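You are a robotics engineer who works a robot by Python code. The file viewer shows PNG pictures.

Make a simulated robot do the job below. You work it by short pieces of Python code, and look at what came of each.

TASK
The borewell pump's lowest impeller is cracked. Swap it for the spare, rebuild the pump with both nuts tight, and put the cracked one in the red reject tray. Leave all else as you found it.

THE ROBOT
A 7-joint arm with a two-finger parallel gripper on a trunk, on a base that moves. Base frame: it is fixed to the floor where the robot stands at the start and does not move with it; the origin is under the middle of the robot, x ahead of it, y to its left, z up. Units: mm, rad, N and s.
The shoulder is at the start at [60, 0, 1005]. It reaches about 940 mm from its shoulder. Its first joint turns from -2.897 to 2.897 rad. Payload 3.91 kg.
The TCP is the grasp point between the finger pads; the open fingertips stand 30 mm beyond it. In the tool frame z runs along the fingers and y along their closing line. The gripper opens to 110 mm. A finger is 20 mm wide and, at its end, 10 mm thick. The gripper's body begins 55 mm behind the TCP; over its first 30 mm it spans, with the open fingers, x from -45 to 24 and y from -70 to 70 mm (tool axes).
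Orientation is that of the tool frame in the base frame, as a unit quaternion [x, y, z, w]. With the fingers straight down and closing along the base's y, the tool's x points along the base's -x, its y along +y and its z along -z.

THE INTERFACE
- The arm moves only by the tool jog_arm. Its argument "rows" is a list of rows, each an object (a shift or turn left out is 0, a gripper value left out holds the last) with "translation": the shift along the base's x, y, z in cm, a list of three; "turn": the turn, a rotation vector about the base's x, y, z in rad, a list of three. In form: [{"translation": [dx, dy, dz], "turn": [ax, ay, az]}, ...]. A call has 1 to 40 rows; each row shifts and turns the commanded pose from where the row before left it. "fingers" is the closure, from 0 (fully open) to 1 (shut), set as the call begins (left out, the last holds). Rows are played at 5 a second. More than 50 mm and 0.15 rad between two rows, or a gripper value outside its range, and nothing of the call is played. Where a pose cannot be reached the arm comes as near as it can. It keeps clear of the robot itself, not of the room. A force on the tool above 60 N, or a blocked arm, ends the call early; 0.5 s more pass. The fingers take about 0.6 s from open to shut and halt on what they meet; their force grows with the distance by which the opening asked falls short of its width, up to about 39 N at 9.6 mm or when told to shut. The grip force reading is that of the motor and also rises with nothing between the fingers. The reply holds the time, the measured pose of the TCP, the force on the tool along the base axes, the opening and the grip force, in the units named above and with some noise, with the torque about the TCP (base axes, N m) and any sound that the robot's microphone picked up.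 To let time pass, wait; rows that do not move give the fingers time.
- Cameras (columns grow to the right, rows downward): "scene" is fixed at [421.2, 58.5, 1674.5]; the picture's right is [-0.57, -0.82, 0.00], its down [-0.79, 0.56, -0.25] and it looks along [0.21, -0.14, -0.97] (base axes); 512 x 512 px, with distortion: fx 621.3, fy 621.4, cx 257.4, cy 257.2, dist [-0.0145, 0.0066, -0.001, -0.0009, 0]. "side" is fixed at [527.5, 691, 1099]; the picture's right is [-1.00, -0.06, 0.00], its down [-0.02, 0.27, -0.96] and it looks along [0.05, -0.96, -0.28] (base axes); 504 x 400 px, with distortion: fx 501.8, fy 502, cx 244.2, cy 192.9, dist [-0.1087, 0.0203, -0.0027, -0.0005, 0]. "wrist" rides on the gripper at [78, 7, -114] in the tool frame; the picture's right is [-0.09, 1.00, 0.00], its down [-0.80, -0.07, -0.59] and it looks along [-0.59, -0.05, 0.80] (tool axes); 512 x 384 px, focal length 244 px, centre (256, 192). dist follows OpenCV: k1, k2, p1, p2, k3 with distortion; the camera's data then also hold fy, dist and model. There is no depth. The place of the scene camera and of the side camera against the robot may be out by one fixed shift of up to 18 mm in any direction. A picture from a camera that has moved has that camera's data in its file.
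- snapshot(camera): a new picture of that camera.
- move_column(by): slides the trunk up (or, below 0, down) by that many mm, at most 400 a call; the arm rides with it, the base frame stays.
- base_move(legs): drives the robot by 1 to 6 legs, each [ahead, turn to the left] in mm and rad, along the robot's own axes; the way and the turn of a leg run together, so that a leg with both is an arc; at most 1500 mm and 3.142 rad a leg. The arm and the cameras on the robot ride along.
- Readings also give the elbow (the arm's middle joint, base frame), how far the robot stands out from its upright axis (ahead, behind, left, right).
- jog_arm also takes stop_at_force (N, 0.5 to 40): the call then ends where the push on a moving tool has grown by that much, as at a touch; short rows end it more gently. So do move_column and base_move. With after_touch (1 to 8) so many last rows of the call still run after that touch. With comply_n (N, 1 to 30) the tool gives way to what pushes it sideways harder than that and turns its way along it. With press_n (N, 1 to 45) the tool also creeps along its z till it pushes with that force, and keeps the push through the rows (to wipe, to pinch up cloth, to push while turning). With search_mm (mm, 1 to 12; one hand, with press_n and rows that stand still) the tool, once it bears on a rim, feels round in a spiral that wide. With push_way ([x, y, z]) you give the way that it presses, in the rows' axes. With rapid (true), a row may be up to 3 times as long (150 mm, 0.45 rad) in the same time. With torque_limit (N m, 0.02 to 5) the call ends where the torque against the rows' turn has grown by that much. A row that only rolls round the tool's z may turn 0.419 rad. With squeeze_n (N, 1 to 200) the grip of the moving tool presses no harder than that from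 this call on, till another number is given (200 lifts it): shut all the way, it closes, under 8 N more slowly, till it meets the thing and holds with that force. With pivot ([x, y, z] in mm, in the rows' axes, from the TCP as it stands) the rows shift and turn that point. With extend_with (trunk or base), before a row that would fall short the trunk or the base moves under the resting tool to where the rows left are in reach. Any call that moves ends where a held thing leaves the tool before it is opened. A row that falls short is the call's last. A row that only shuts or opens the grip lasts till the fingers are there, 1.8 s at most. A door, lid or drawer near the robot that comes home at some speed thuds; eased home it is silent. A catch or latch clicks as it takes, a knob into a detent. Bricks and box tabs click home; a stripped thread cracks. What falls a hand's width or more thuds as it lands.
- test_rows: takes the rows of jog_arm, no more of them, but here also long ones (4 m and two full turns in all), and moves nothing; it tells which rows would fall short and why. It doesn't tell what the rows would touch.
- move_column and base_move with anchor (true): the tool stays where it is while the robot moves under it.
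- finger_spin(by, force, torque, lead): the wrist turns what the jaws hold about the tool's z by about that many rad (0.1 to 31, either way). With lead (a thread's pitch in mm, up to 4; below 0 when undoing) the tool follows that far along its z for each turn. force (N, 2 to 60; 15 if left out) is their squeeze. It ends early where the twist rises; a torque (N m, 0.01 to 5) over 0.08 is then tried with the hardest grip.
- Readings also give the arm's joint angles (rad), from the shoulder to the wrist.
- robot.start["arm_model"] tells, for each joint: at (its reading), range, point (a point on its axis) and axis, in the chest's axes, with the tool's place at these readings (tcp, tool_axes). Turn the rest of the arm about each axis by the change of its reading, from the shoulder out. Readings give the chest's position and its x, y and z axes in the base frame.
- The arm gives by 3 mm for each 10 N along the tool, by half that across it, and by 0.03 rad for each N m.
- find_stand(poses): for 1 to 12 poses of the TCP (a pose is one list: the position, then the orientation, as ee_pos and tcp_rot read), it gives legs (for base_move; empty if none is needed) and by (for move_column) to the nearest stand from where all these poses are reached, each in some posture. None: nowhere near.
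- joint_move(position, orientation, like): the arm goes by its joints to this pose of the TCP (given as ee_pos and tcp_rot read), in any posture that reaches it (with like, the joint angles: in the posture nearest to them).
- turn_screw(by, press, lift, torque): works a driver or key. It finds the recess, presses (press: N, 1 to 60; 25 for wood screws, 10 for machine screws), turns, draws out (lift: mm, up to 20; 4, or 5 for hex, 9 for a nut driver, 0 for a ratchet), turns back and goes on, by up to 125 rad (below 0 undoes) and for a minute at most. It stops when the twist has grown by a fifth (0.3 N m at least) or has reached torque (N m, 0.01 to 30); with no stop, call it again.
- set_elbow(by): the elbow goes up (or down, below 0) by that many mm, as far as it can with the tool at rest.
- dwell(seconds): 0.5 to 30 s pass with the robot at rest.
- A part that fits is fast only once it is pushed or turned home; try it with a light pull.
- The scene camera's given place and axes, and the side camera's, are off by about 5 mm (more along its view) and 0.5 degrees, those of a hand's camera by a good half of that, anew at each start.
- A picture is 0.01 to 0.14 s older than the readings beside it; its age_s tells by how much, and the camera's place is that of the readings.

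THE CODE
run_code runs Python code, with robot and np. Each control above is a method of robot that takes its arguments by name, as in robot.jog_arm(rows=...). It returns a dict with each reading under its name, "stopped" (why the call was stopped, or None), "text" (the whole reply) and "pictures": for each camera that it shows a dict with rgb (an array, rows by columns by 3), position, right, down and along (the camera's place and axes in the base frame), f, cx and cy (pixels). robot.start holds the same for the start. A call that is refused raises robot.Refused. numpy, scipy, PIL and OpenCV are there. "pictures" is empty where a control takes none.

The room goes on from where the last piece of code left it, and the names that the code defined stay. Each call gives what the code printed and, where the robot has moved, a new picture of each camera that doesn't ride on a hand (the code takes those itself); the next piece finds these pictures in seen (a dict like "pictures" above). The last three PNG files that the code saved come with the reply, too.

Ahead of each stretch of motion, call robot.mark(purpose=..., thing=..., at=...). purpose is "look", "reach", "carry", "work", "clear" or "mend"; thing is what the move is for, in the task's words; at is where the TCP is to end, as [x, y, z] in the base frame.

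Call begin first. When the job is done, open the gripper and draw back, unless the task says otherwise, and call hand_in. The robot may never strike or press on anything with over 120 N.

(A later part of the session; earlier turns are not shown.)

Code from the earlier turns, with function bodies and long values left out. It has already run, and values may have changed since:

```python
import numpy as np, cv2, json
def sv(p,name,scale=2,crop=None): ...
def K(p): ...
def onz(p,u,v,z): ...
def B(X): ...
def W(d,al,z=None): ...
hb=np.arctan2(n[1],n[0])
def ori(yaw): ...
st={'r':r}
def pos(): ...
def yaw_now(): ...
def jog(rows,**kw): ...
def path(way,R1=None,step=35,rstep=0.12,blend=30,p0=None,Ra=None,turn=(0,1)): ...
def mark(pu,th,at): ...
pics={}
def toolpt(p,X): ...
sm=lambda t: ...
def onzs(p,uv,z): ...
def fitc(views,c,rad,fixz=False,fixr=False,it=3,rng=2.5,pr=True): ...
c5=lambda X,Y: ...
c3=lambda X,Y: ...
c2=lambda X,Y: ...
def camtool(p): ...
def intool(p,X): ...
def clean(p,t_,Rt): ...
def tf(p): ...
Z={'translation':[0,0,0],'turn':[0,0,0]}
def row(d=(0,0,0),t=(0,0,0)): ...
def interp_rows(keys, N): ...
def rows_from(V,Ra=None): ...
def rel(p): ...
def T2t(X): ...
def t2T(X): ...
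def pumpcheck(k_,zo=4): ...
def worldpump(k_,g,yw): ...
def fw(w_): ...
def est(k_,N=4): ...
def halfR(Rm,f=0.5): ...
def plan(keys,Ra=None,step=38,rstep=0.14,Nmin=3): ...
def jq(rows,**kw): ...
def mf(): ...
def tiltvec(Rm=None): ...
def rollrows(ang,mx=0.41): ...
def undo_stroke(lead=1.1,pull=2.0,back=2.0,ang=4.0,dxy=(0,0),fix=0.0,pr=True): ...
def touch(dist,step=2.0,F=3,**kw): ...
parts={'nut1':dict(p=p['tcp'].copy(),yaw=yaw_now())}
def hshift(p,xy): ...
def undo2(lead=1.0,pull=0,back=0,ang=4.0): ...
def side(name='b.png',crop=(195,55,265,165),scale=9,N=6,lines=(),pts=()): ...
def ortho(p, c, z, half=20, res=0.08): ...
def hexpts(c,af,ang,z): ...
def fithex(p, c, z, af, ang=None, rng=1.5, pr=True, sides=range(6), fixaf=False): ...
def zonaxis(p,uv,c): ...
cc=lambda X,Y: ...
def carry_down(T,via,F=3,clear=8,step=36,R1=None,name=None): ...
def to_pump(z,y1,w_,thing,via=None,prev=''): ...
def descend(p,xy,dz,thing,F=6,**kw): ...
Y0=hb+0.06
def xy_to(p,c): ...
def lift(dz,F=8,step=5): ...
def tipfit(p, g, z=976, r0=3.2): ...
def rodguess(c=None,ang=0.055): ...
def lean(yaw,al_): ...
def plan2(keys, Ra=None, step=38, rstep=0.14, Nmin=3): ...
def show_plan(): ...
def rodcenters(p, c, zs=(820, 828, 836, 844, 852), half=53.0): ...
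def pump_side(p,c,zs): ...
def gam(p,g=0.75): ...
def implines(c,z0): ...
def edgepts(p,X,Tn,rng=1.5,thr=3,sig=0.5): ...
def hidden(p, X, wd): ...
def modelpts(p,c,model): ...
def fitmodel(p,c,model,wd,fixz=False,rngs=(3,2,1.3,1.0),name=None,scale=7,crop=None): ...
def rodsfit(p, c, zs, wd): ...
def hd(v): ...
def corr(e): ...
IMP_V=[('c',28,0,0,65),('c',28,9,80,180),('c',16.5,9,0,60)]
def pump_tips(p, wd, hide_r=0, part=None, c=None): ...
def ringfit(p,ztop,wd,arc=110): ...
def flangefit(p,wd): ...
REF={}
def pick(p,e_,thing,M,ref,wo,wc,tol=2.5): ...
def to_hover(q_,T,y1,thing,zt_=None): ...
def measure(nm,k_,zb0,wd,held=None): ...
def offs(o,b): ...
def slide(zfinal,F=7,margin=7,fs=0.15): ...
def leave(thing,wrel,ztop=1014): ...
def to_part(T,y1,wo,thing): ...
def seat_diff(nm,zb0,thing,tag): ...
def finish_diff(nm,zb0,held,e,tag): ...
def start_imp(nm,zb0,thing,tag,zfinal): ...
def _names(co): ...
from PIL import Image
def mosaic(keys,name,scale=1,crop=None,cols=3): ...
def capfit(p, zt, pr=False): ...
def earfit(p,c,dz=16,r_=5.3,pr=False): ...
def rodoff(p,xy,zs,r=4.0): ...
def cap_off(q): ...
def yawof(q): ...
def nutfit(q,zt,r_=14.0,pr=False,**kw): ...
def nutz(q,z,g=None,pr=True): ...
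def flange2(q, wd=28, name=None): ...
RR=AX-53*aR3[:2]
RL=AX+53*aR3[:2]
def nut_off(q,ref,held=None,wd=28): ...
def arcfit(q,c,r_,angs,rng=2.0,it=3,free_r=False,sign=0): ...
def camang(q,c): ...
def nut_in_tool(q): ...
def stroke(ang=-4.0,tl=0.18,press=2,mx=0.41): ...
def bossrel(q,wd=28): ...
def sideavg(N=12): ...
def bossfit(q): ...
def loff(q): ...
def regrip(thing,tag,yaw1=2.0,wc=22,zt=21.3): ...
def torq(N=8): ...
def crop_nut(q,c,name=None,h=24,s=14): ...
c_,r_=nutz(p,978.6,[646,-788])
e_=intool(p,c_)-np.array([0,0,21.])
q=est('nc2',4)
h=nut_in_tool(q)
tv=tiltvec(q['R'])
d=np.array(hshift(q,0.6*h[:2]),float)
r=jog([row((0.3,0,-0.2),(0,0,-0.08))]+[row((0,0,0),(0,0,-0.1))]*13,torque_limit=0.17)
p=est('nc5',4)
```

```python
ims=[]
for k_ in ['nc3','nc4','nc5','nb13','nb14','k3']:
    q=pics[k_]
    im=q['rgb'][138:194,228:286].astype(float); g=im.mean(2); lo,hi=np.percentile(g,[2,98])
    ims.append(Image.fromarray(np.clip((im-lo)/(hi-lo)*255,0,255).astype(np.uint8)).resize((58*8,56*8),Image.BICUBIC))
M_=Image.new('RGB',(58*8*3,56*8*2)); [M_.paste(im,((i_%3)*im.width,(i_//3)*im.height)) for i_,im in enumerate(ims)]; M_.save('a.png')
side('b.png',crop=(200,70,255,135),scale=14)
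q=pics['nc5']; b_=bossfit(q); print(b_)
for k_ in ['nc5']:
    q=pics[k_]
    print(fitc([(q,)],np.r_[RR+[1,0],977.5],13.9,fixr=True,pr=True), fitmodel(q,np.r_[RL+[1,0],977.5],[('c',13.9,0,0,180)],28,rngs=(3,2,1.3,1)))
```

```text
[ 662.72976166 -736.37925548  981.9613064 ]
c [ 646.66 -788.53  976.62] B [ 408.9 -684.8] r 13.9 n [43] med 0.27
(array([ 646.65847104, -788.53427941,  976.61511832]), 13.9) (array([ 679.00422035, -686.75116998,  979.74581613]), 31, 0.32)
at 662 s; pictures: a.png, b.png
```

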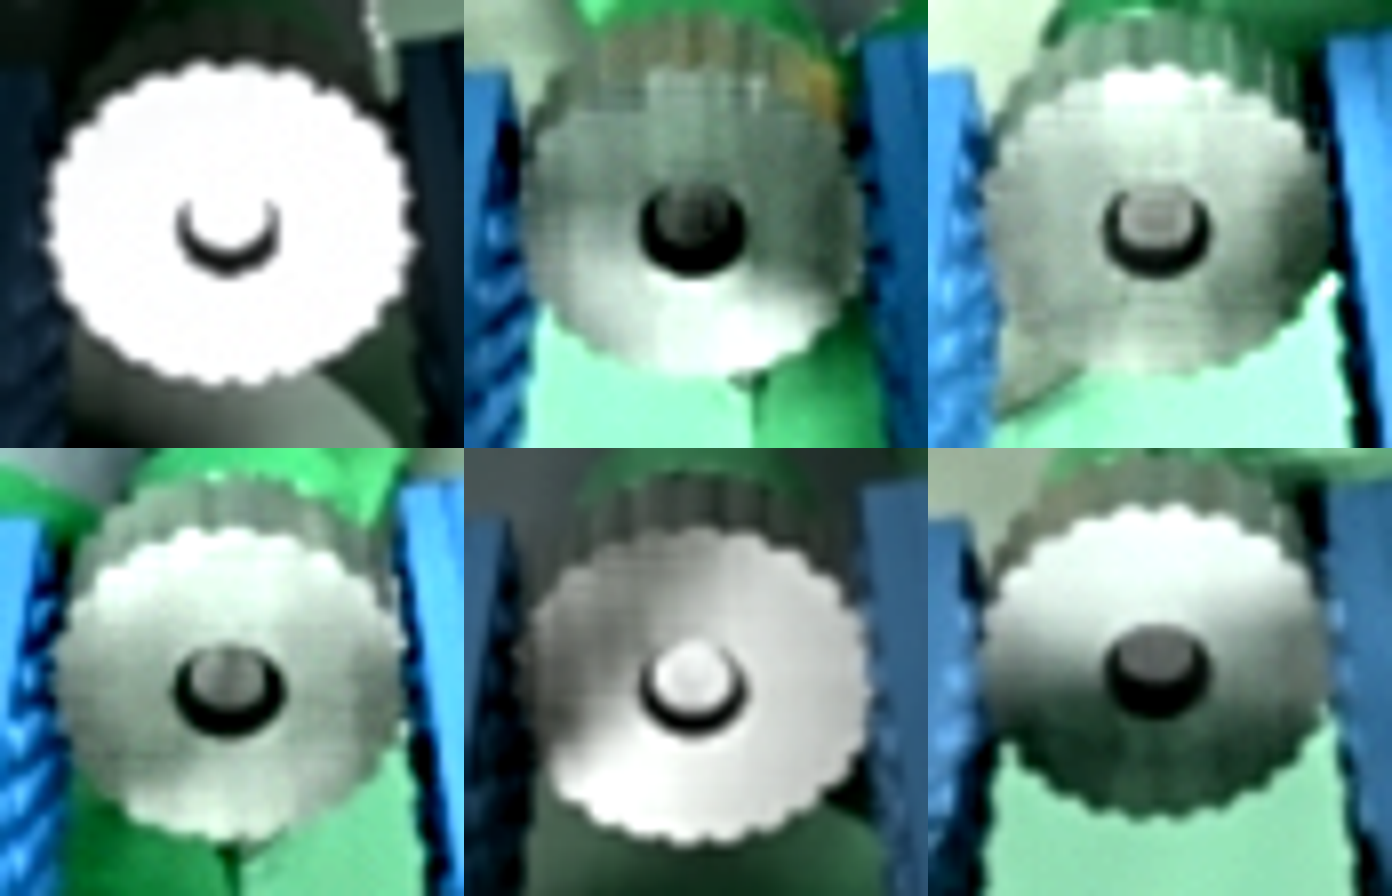

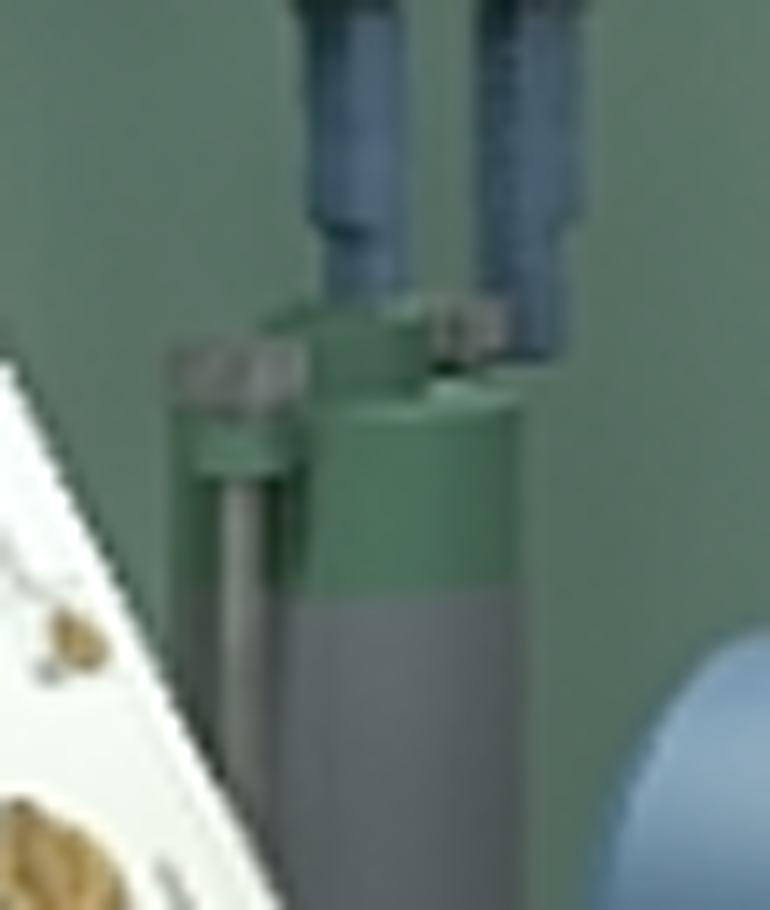

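```python
r=jog([row((-0.3,0,-0.1),(0,0,-0.08))]+[row((0,0,0),(0,0,-0.1))]*8,torque_limit=0.15)
print(yaw_now()-hb, 'sound' in r['text'])
p=est('nc6',4); print(flange2(p),bossfit(p)); sv(p,'a.png',2)
print(parts['I1'], B(parts['I1']['c']))
```

```text
t 664.8 p [645.2, -787.8, 998.5] B [ 407. -685.] q [0.752, 0.659, 0.0, -0.003] F [-0.9, 0.1, -1.9] T [-0.02, 0.01, -0.12] w 26.9 gf 39.0 stop stopped in row 9: the torque grew by the amount asked; the commanded pose is now the measured one
    {"joints allow a turn about the tool's z of": [1.396, -4.712], 'stops so far': 1, 'stopped in row 9': 'the torque grew by the amount asked; the commanded pose is now the measured one'}
-1.3341676915696623 False
(array([ 663.19652143, -738.18131187,  810.        ]), 19, 0.1) [ 662.3320367  -737.2805094   982.27395824]
{'grip': array([ 645.84358276, -731.85050879,  891.91176158]), 'axis': array([ 662.74429016, -737.2053723 ]), 'p': array([ 459.05645669, -842.05001392,  840.24313043]), 'R': Rotation.from_matrix(array([[-7.03024620e-01,  3.18838025e-01,  6.35687578e-01],
                            [ 2.36726665e-01,  9.47809161e-01, -2.13584364e-01],
                            [-6.70609327e-01,  3.29134469e-04, -7.41810638e-01]])), 'c': array([ 475.27995735, -847.50104365])} [ 270. -801.]
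at 665 s; pictures: scene, side, a.png
```

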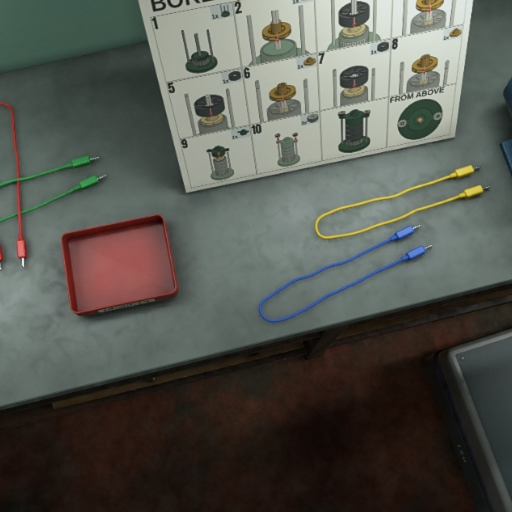

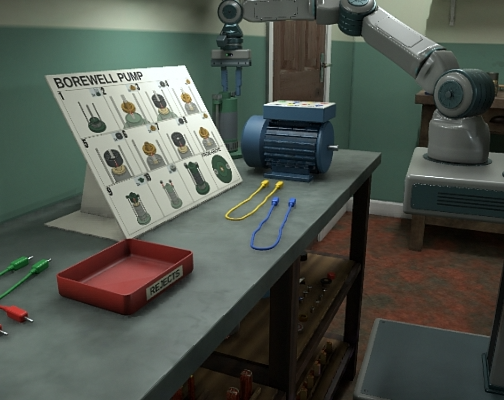

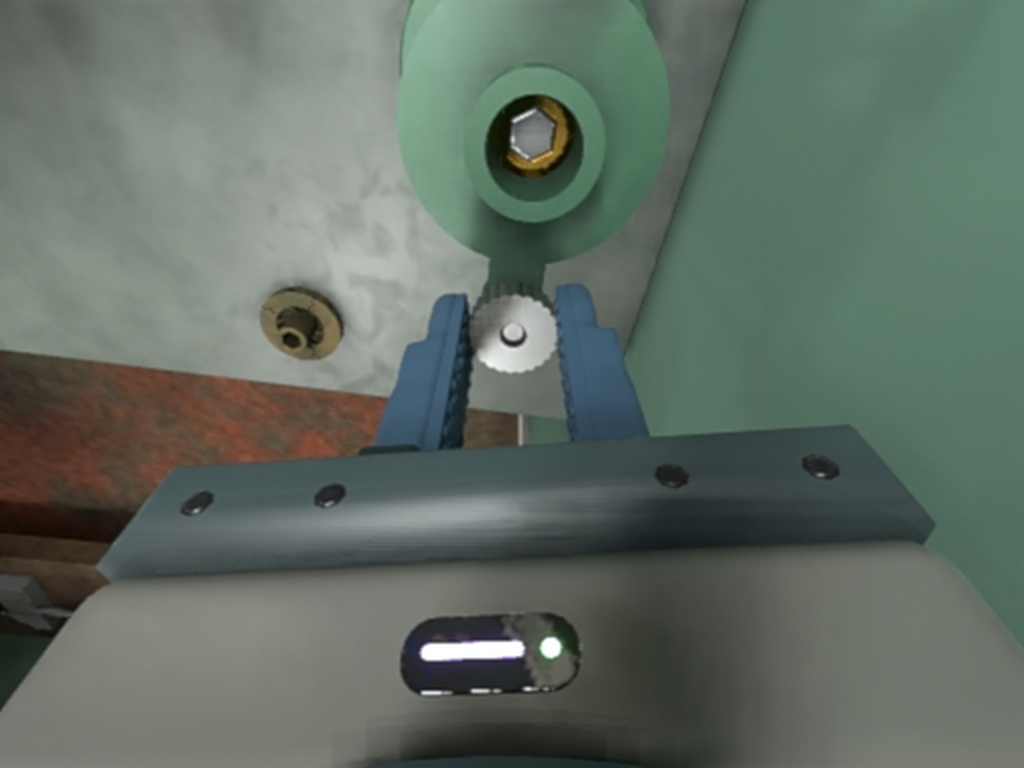

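```python
r=leave('first nut',37,1019)
p=est('nd0',5)
f_=fitmodel(p,np.r_[parts['I1']['c'],800.],IMP_V,37,fixz=True,rngs=(4,3,2,1.3,1),name='b.png',scale=4,crop=(60,60,260,240)); print(f_,B(f_[0]))
s0=p['tcp']; y0=yaw_now(); y1=Y0
T=np.r_[f_[0][:2],873.]
b1=B(T)
keys=[(0,s0,y0),(0.28,W(365,-725,1021),y0+0.25*(y1-y0)),(0.72,W(b1[0]+10,b1[1]+8,935),y0+0.8*(y1-y0)),(1,T,y1)]
rows=plan(keys,halfR(p['R']),step=40,rstep=0.145)
t_=robot.test_rows(rows=rows)['text']; print(len(rows),t_[:200])
sv(p,'a.png',2)
```

```text
(array([ 477.31919769, -845.2001213 ,  800.        ]), 92, 0.28) [ 271. -799.]
15 every row is in reach
at 666 s; pictures: scene, side, a.png
```

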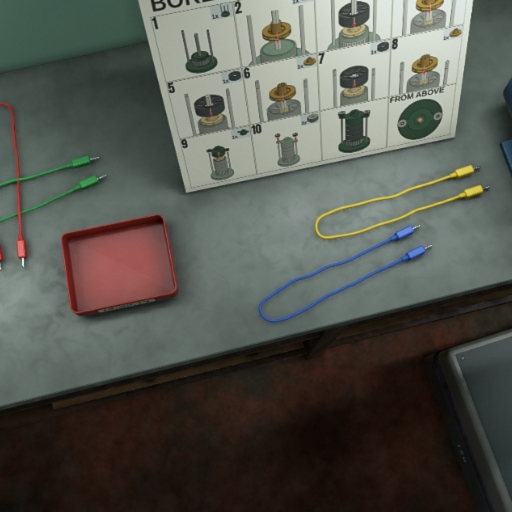

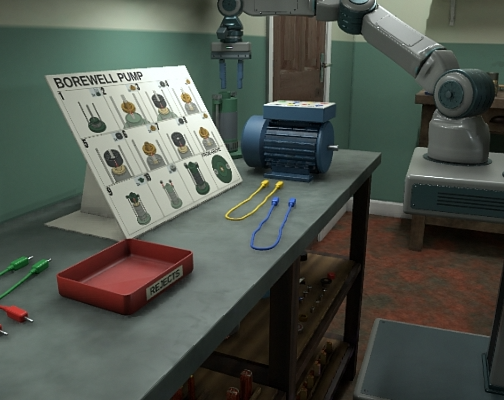

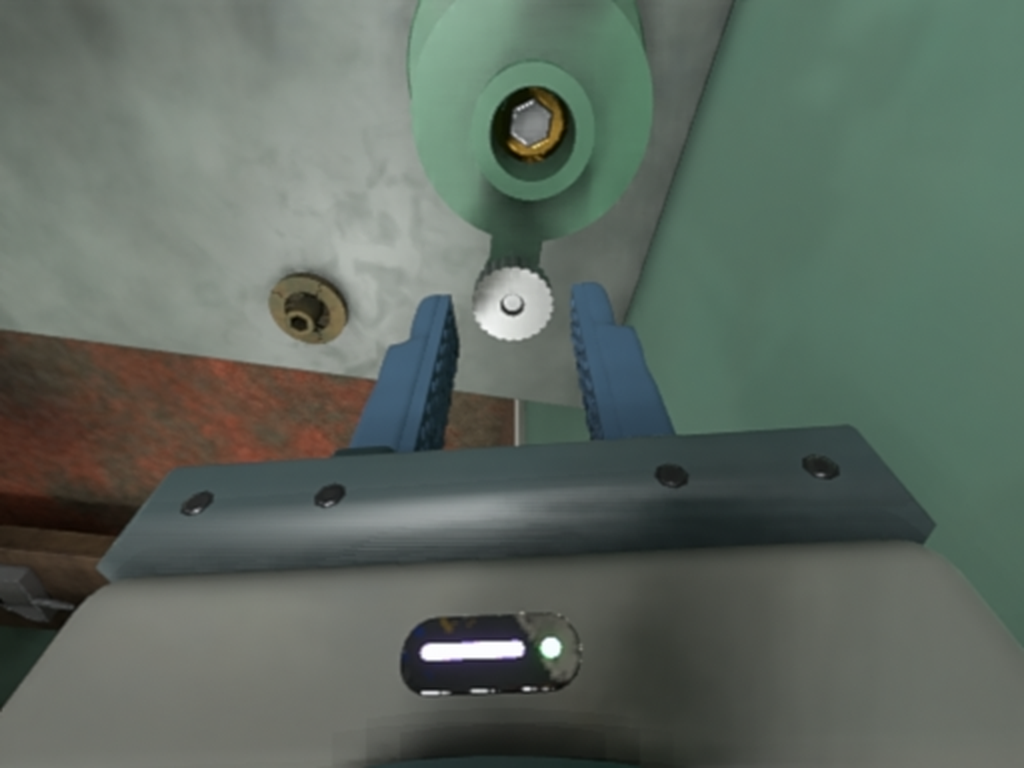

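```python
mark('reach','cracked impeller',T)
jog(rows,fingers=fw(35))
p=est('i1f',4)
f_=fitmodel(p,np.r_[T[:2],800.],IMP_V,35,fixz=True,rngs=(4,3,2,1.3,1),name='b.png',scale=5,crop=(166,60,346,220)); print(f_)
e_=intool(p,f_[0])-np.array([-0.5,0.2,43.5]); print(e_, REF['i4'])
sv(p,'a.png',2)
```

```text
t 670.0 p [476.4, -846.9, 872.9] B [ 271. -800.] q [0.156, 0.988, 0.0, -0.001] F [0.0, 0.2, 0.3] T [0.03, 0.02, 0.03] w 35.0 gf 0.0 stop None
    {"joints allow a turn about the tool's z of": [2.967, -3.491], 'stops so far': 1}
(array([ 473.99942952, -846.69426129,  800.        ]), 76, 0.38)
[ 3.71160805 -0.83974907 30.1059264 ] [-1.77397989  0.24320193 44.07861243]
at 670 s; pictures: scene, side, a.png
```

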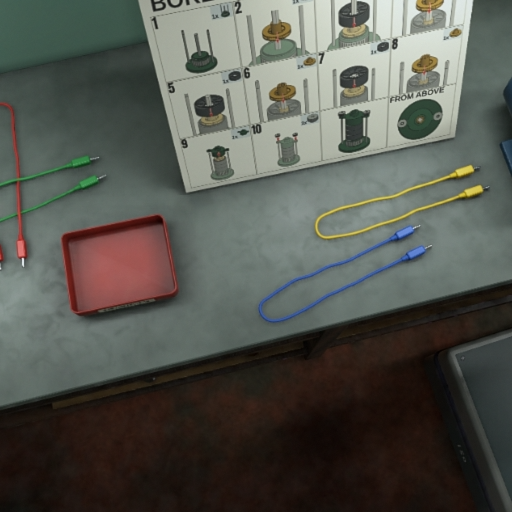

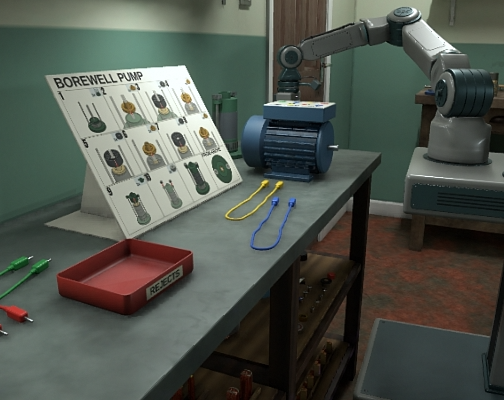

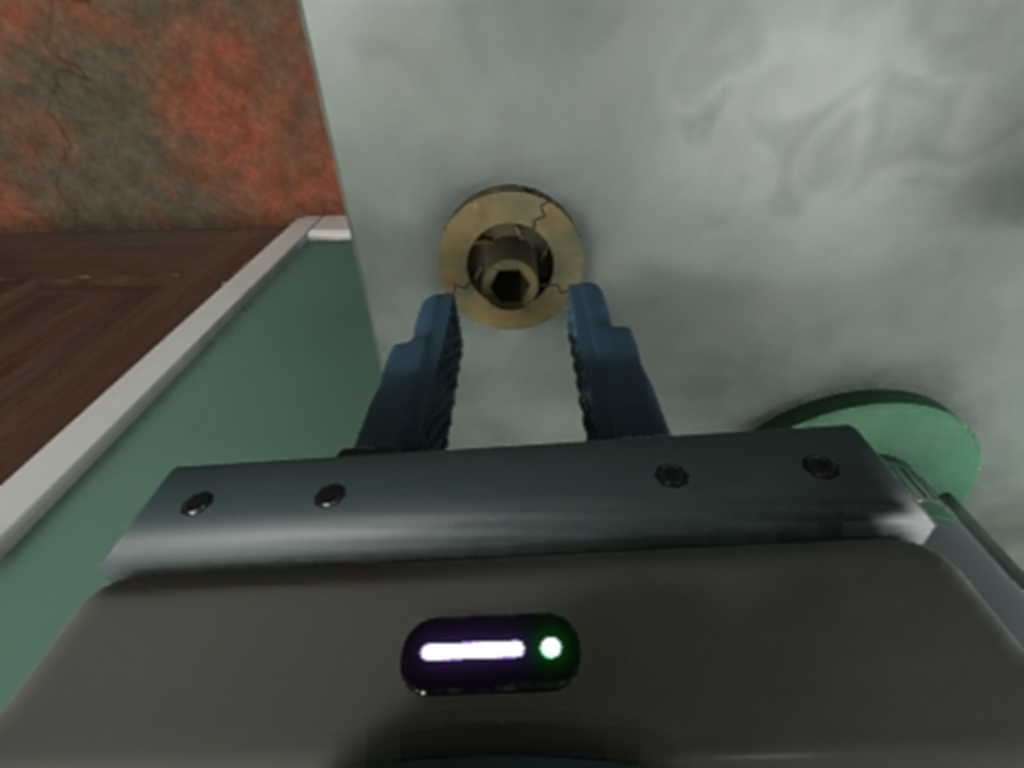

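```python
r=descend(p,0.85*e_[:2],-e_[2],'cracked impeller',F=5)
q=est('i1g',4); f_=fitmodel(q,np.r_[f_[0][:2],800.],IMP_V,35,fixz=True); h=intool(q,f_[0]); print(h.round(2),f_)
assert r['stopped'] is None and np.abs(h[:2]).max()<3
jog([row(hshift(q,(0,0.7*h[1]))),Z,Z,Z],fingers=fw(13))
p=est('i1h',4); sv(p,'a.png',2)
rx,ry,rh=st['r']['robot x, y, heading']; print(rx,ry,rh)
def RB(ah,lf,z): return np.array([rx+ah*np.cos(rh)-lf*np.sin(rh), ry+ah*np.sin(rh)+lf*np.cos(rh), z])
for tgt in [(450,0,1010),(470,-40,1000)]:
    C=RB(*tgt)
    rows=path([p['tcp']+[0,0,70],C],R1=ori(rh),step=42,blend=40,Ra=halfR(p['R']))
    rows2=path([RB(690,70,930),RB(700,75,846)],R1=ori(rh),step=42,blend=40,p0=C,Ra=ori(rh))
    print(tgt,B(C),len(rows),len(rows2),robot.test_rows(rows=rows+rows2)['text'][:400])
```

```text
t 671.6 p [473.9, -847.5, 843.2] B [ 269. -802.] q [0.156, 0.988, 0.0, -0.001] F [0.0, -0.9, 0.5] T [-0.02, -0.02, -0.04] w 35.0 gf 0.1 stop None
    {"joints allow a turn about the tool's z of": [2.967, -3.491], 'stops so far': 1}
[-0.33  0.1  43.79] (array([ 473.76764846, -847.51264469,  800.        ]), 64, 0.45)
t 672.8 p [473.9, -847.5, 843.2] B [ 269. -802.] q [0.156, 0.988, -0.001, 0.0] F [0.1, -0.6, -0.5] T [0.02, 0.01, -0.01] w 19.1 gf 25.9 stop None
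    {'mean force': [0.07, 0.01, 0.42], "joints allow a turn about the tool's z of": [2.967, -3.491], 'stops so far': 1}
4.7 -504.5 -0.318
(450, 0, 1010) [ 157. -628.] 8 10 every row is in reach
(470, -40, 1000) [ 179. -667.] 7 9 every row is in reach
at 673 s; pictures: scene, side, a.png
```

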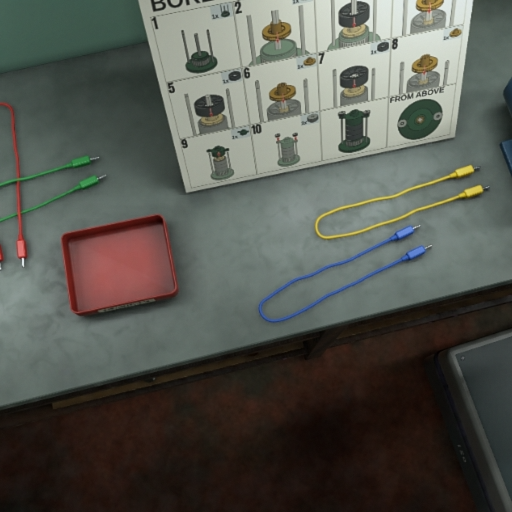

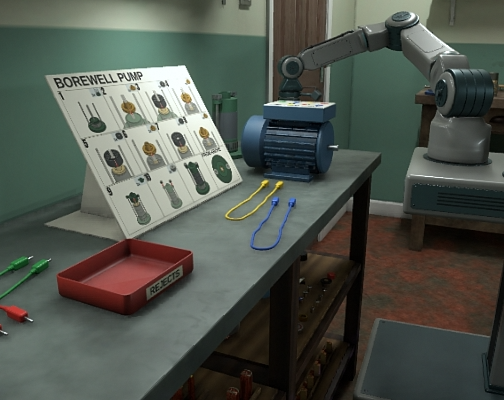

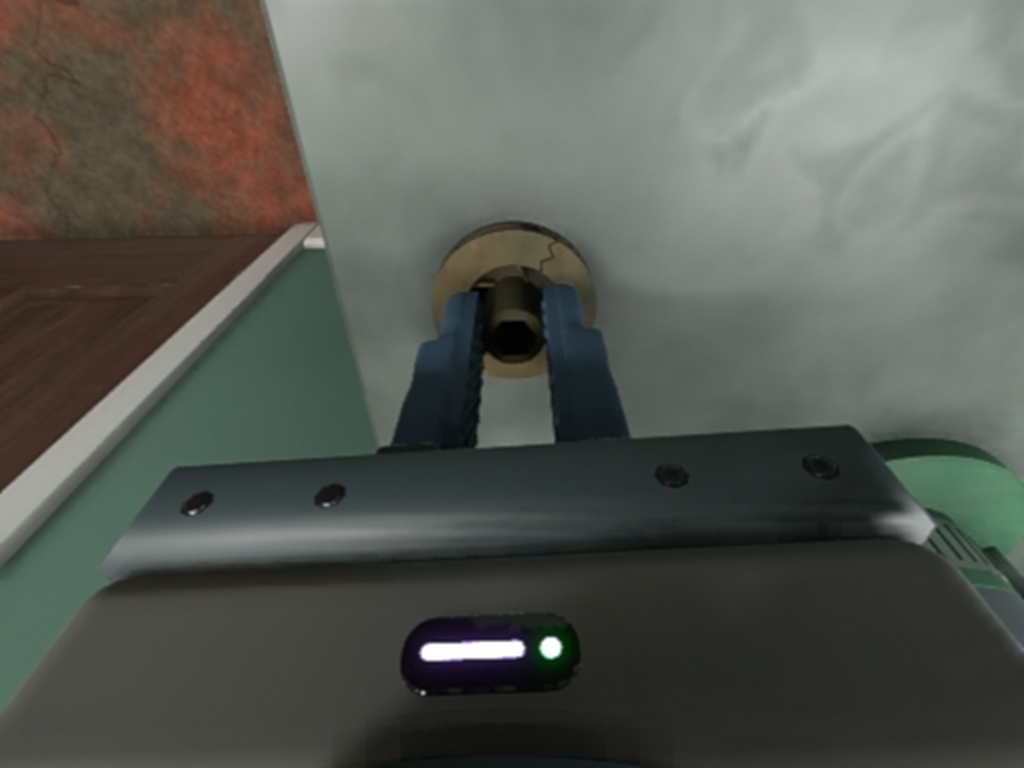

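```python
C=RB(432,-20,1035)
rows=path([p['tcp']+[0,0,60],C],R1=ori(rh),step=42,blend=40,Ra=halfR(p['R']))
t_=robot.test_rows(rows=rows)['text']; print(t_[:200])
TRAY=np.array([706,96,846.])
mark('carry','cracked impeller',TRAY)
if 'every row' in t_:
    r=jog(rows); print(r['elbow'],B(r['elbow']),r['joint angles'],r['stands out'])
    p=est('i1i',3); sv(p,'a.png',2)
# planned drive
def simlegs(x,y,h,legs):
    out=[]
    for d_,a_ in legs:
        for i_ in range(20):
            x+=d_/20*np.cos(h+a_/40); y+=d_/20*np.sin(h+a_/40); h+=a_/20
            cs=[B((x+sx*258*np.cos(h)-sy*258*np.sin(h),y+sx*258*np.sin(h)+sy*258*np.cos(h)))[0] for sx in(-1,1) for sy in (-1,1)]
            out.append(max(cs))
        print((round(x),round(y),round(h,3)),B((x,y)),'max corner depth',max(out[-20:]))
    return x,y,h
legs=[[-130,0],[0,1.521],[430,0],[0,-1.0]]
x_,y_,h_=simlegs(rx,ry,rh,legs)
d_=TRAY[:2]-[x_,y_]; print(d_@[np.cos(h_),np.sin(h_)],d_@[-np.sin(h_),np.cos(h_)])
```

```text
every row is in reach
t 675.1 p [408.6, -659.2, 1034.4] B [ 140. -650.] q [0.156, 0.988, -0.001, -0.001] F [0.6, -0.1, -0.7] T [0.04, 0.01, -0.01] w 19.1 gf 25.5 stop None
    {"joints allow a turn about the tool's z of": [2.967, -4.189], 'stops so far': 1}
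[80.7, -774.5, 1288.3] [-124. -875.] [-1.81, -0.75, -1.347, 2.068, -0.752, 1.356, 0.733] [485.0, 255.0, 258.0, 321.0]
(-119, -464, -0.318) [-422. -657.] max corner depth -28.0
(-119, -464, 1.203) [-422. -657.] max corner depth -57.0
(36, -63, 1.203) [-422. -227.] max corner depth -164.0
(36, -63, 0.203) [-422. -227.] max corner depth -57.0
688.3874529208167 20.241570087121307
at 675 s; pictures: scene, side, a.png
```

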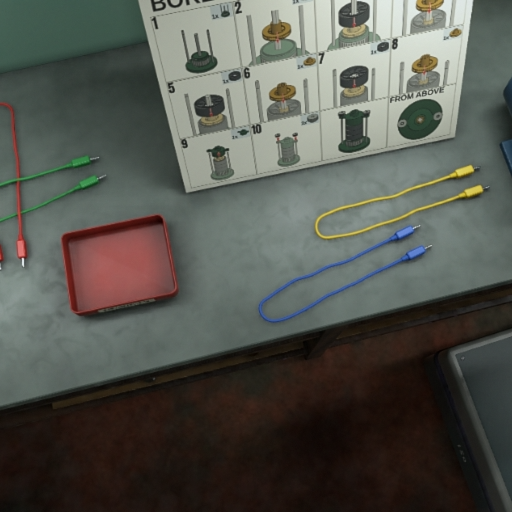

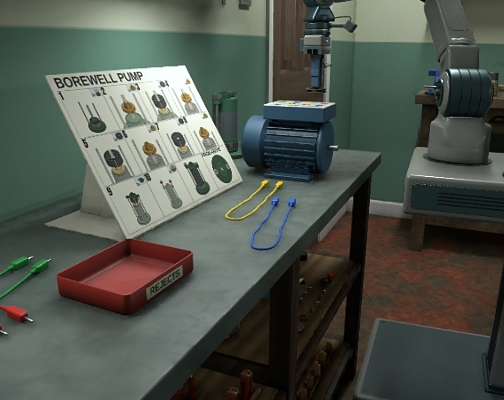

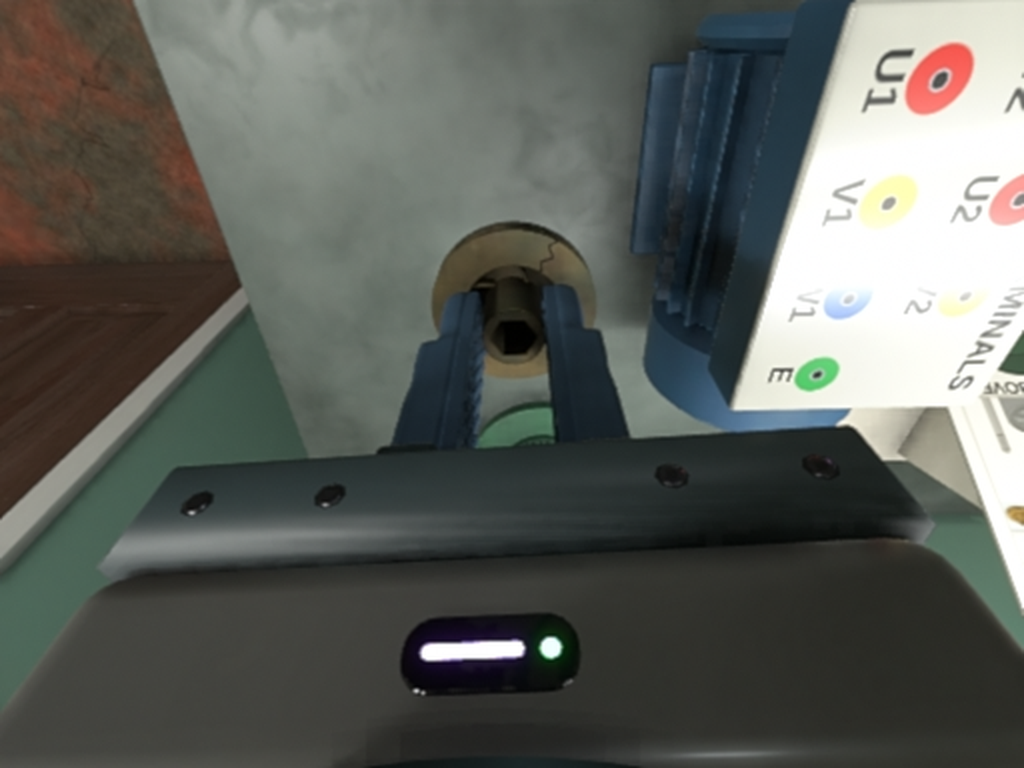

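```python
legs=[[-130,0],[0,1.521],[440,0],[0,-1.06]]
r=robot.base_move(legs=legs); st['r']=r
print(r['text'][:900])
p=est('t1',3); sv(p,'a.png',2)
```

```text
t: 685.3
ee_pos: [462.5, 3.3, 1034.6]
tcp_rot: [-0.086, 0.996, -0.001, 0.0]
ft_force: [-0.2, -0.4, -0.7]
ft_torque: [-0.01, 0.01, 0.01]
gripper_width: 19.1
finger_force: 25.8
joint angles: [-1.808, -0.749, -1.347, 2.066, -0.749, 1.354, 0.728]
elbow: [227.4, -254.3, 1288.2]
trunk travel left (down, up): [-449.0, 161.0]
robot x, y, heading: [31.8, -44.7, 0.162]
stands out: [485.0, 250.0, 258.0, 320.0]
chest position: [33.6, -46.0, 1003.8]
chest axes: [[0.9865, 0.1641, -0.0001], [-0.1641, 0.9865, 0.0], [0.0001, 0.0, 1.0]]
stops so far: 1
at 685 s; pictures: scene, side, a.png
```

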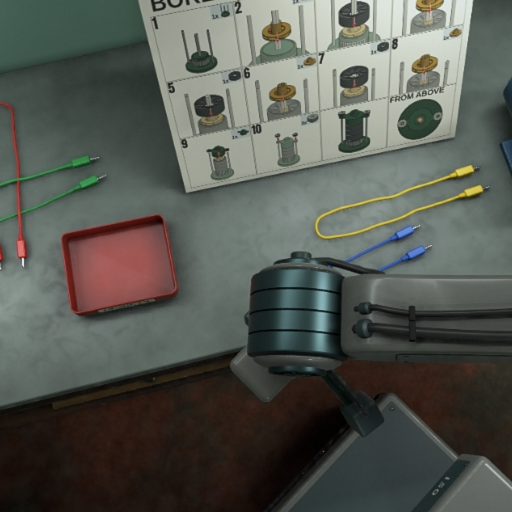

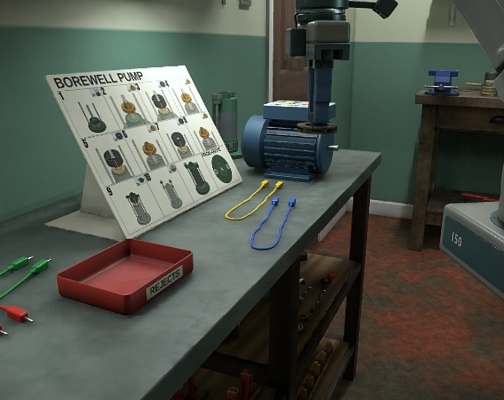

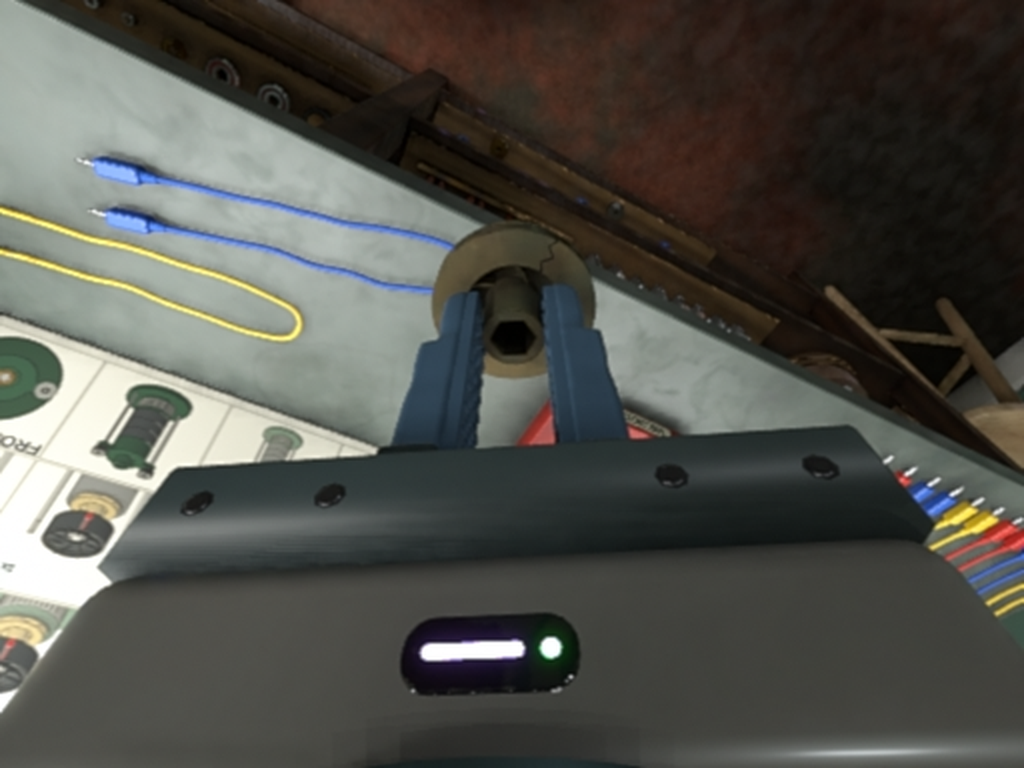

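```python
T=np.array([704,96,888.])
rows=path([np.array([660,80,960.]),T],R1=ori(yaw_now()),step=42,blend=45,Ra=halfR(p['R']))
t_=robot.test_rows(rows=rows+[row((0,0,-22))]*2)['text']; print(t_[:200])
mark('carry','cracked impeller',TRAY)
if 'every row' in t_:
    r=jog(rows); print(B(r['elbow']),r['elbow'])
    p=est('t2',3); sv(p,'a.png',2)
```

```text
every row is in reach
t 687.5 p [701.4, 95.2, 886.9] B [142. 159.] q [-0.086, 0.996, -0.001, 0.001] F [0.0, -0.7, -1.5] T [0.01, 0.04, 0.03] w 19.1 gf 26.2 stop None
    {"joints allow a turn about the tool's z of": [2.618, -3.665], 'stops so far': 1}
[ -26. -145.] [435.1, -128.5, 1149.5]
at 687 s; pictures: scene, side, a.png
```

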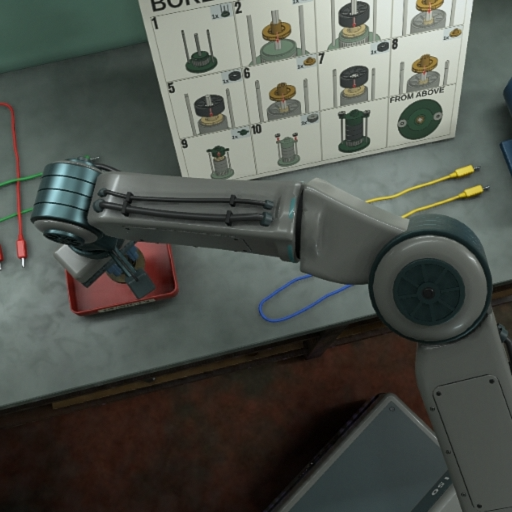

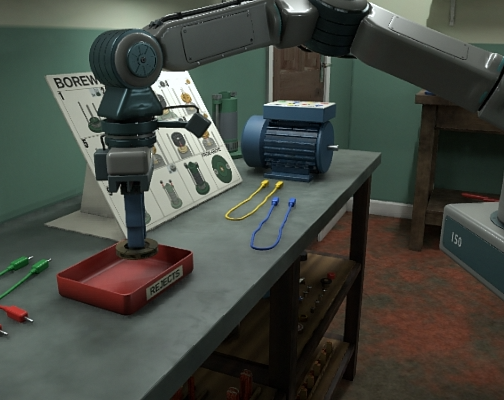

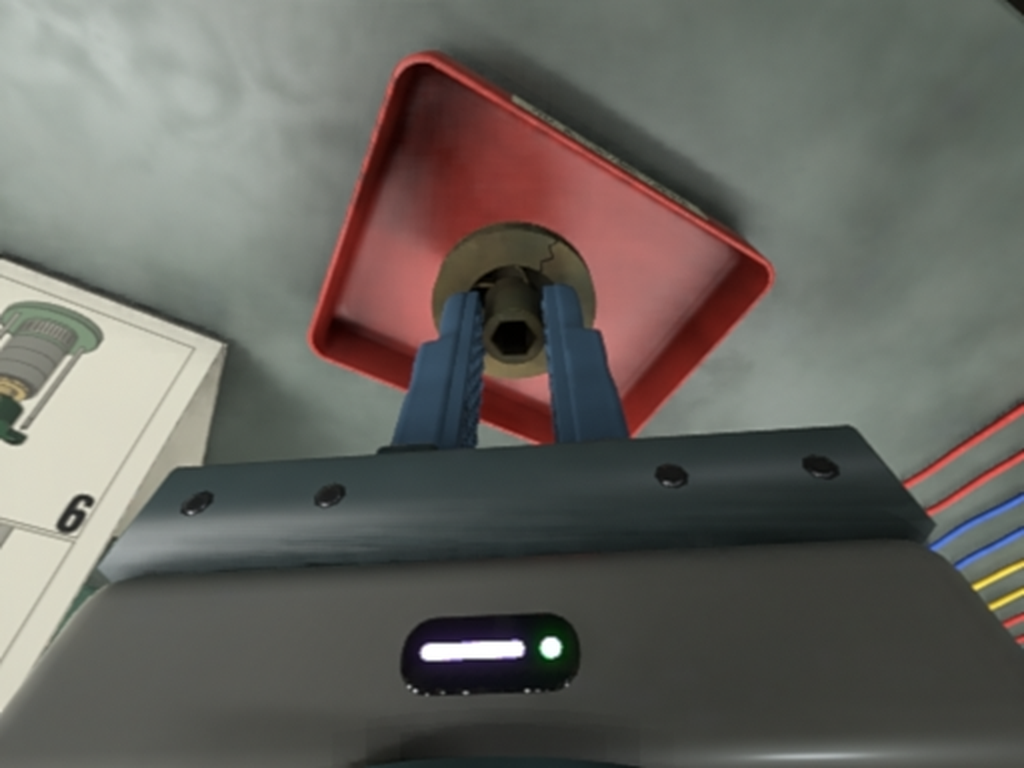

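```python
c1_=np.ravel(onz(p,312/2,345/2,828)); c2_=np.ravel(onz(p,772/2,272/2,828)); cc=(c1_+c2_)/2; print(cc)
d_=np.clip(cc[:2]-p['tcp'][:2],-15,15)
mark('carry','cracked impeller',np.r_[p['tcp'][:2]+d_,846])
jq([row(np.r_[0.6*d_,-15]),row(np.r_[0.4*d_,-13]),row((0,0,-5))])
r=jog([row((0,0,-2))]*8,stop_at_force=3)
p=est('t3',3); sv(p,'a.png',2)
```

```text
[713.62236266 103.67765991 828.        ]
t 690.1 p [717.2, 104.1, 847.9] B [153. 173.] q [-0.086, 0.996, -0.001, 0.0] F [-0.2, -1.0, 0.5] T [0.02, 0.01, 0.0] w 19.1 gf 25.7 stop stopped in row 6: the force on the tool changed by as much as was asked; the commanded pose now lies on the row's line, as far along as the tool got
    {"joints allow a turn about the tool's z of": [2.618, -3.665], 'stops so far': 1, 'stopped in row 6': "the force on the tool changed by as much as was asked; the commanded pose now lies on the row's line, as far along as the tool got"}
at 690 s; pictures: scene, side, a.png
```

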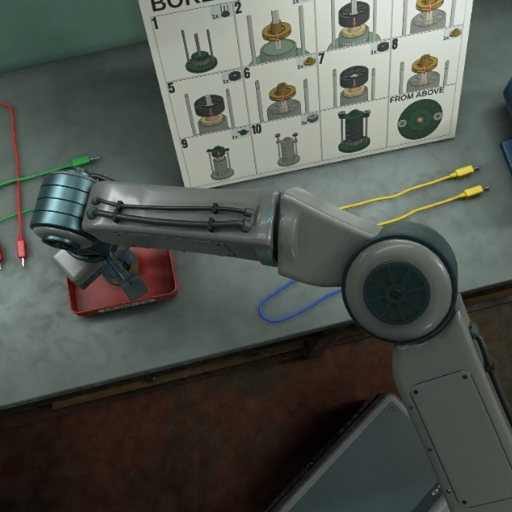

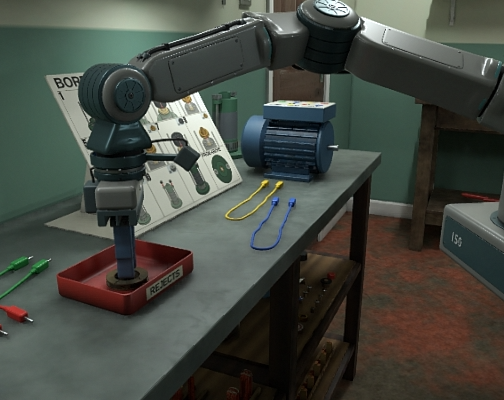

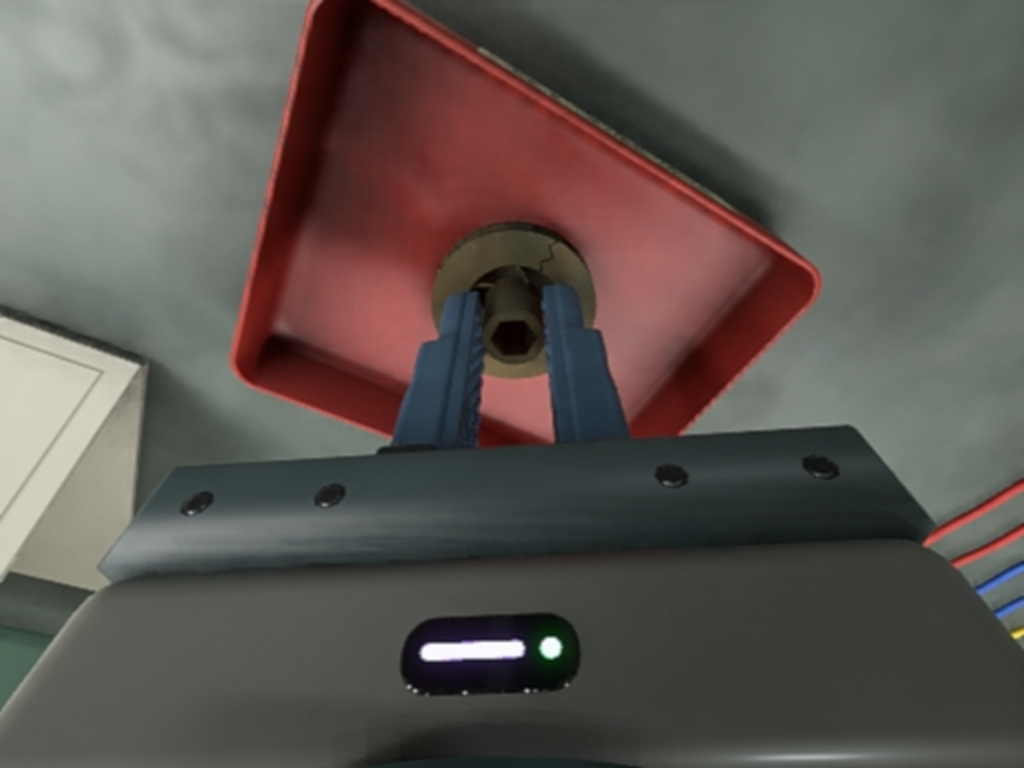

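```python
E=np.array([510,20,1020.])
mark('clear','cracked impeller',E)
jq([Z,Z],fingers=fw(50))
rows=path([p['tcp']+[0,0,75],E],R1=ori(yaw_now()),step=42,blend=40,Ra=halfR(p['R']))
t_=robot.test_rows(rows=rows)['text']; print(t_[:200])
if 'every row' in t_:
    r=jog(rows,fingers=fw(70))
side('b.png',crop=(200,75,255,160),scale=10)
s_=robot.snapshot(camera='scene')['pictures']['scene']
Image.fromarray(s_['rgb']).crop((40,190,200,330)).resize((960,840),Image.BICUBIC).save('a.png')
```

```text
every row is in reach
t 693.2 p [509.4, 22.2, 1018.0] B [-11.  22.] q [-0.086, 0.996, -0.002, 0.001] F [0.9, 0.0, -0.1] T [0.01, 0.04, 0.0] w 70.2 gf 0.0 stop None
    {"joints allow a turn about the tool's z of": [2.793, -4.014], 'stops so far': 1}
at 693 s; pictures: scene, side, b.png, a.png
```

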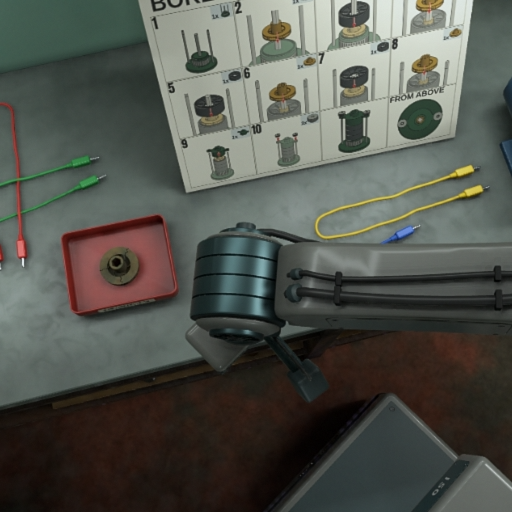

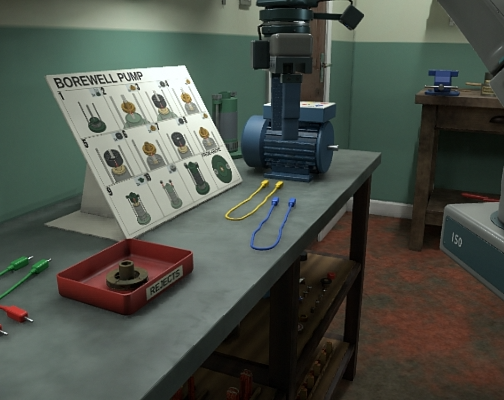

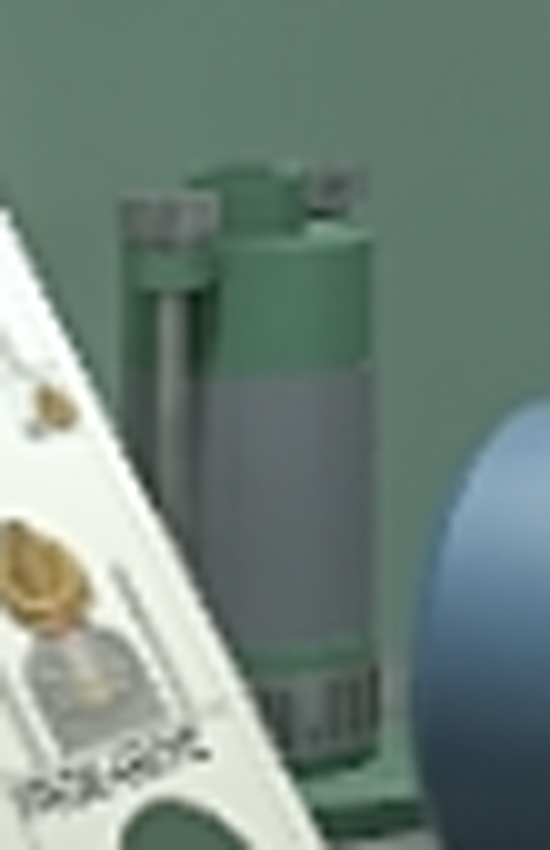

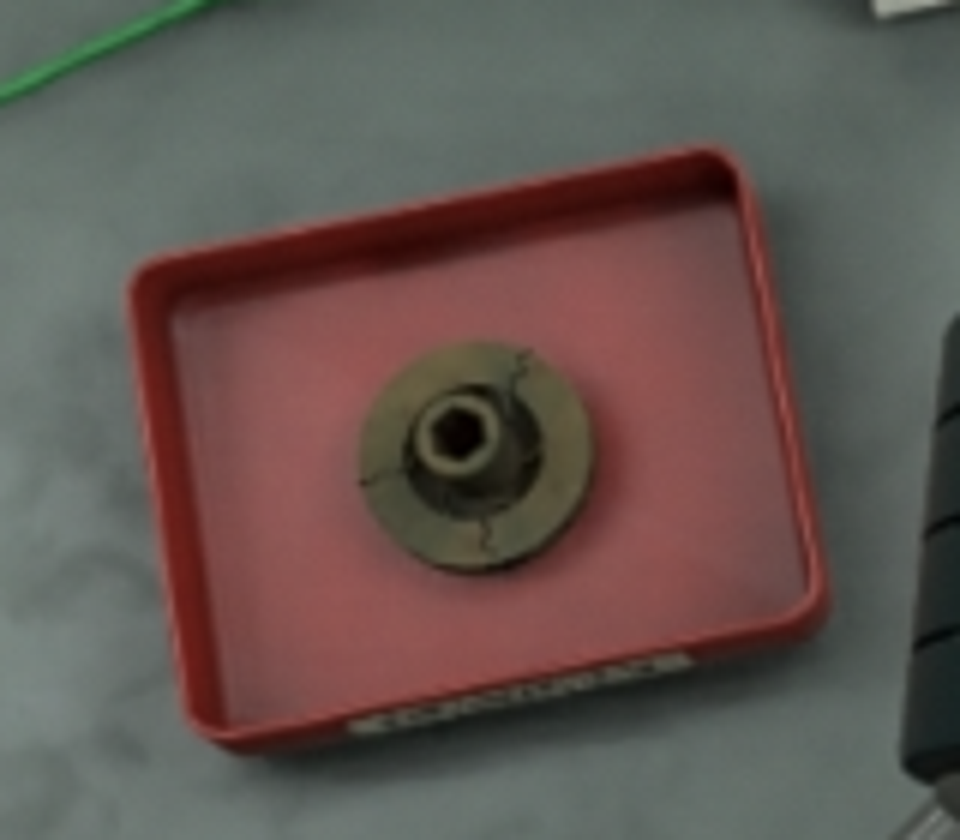

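Request:
hand_in()

```text
Handed in.
```

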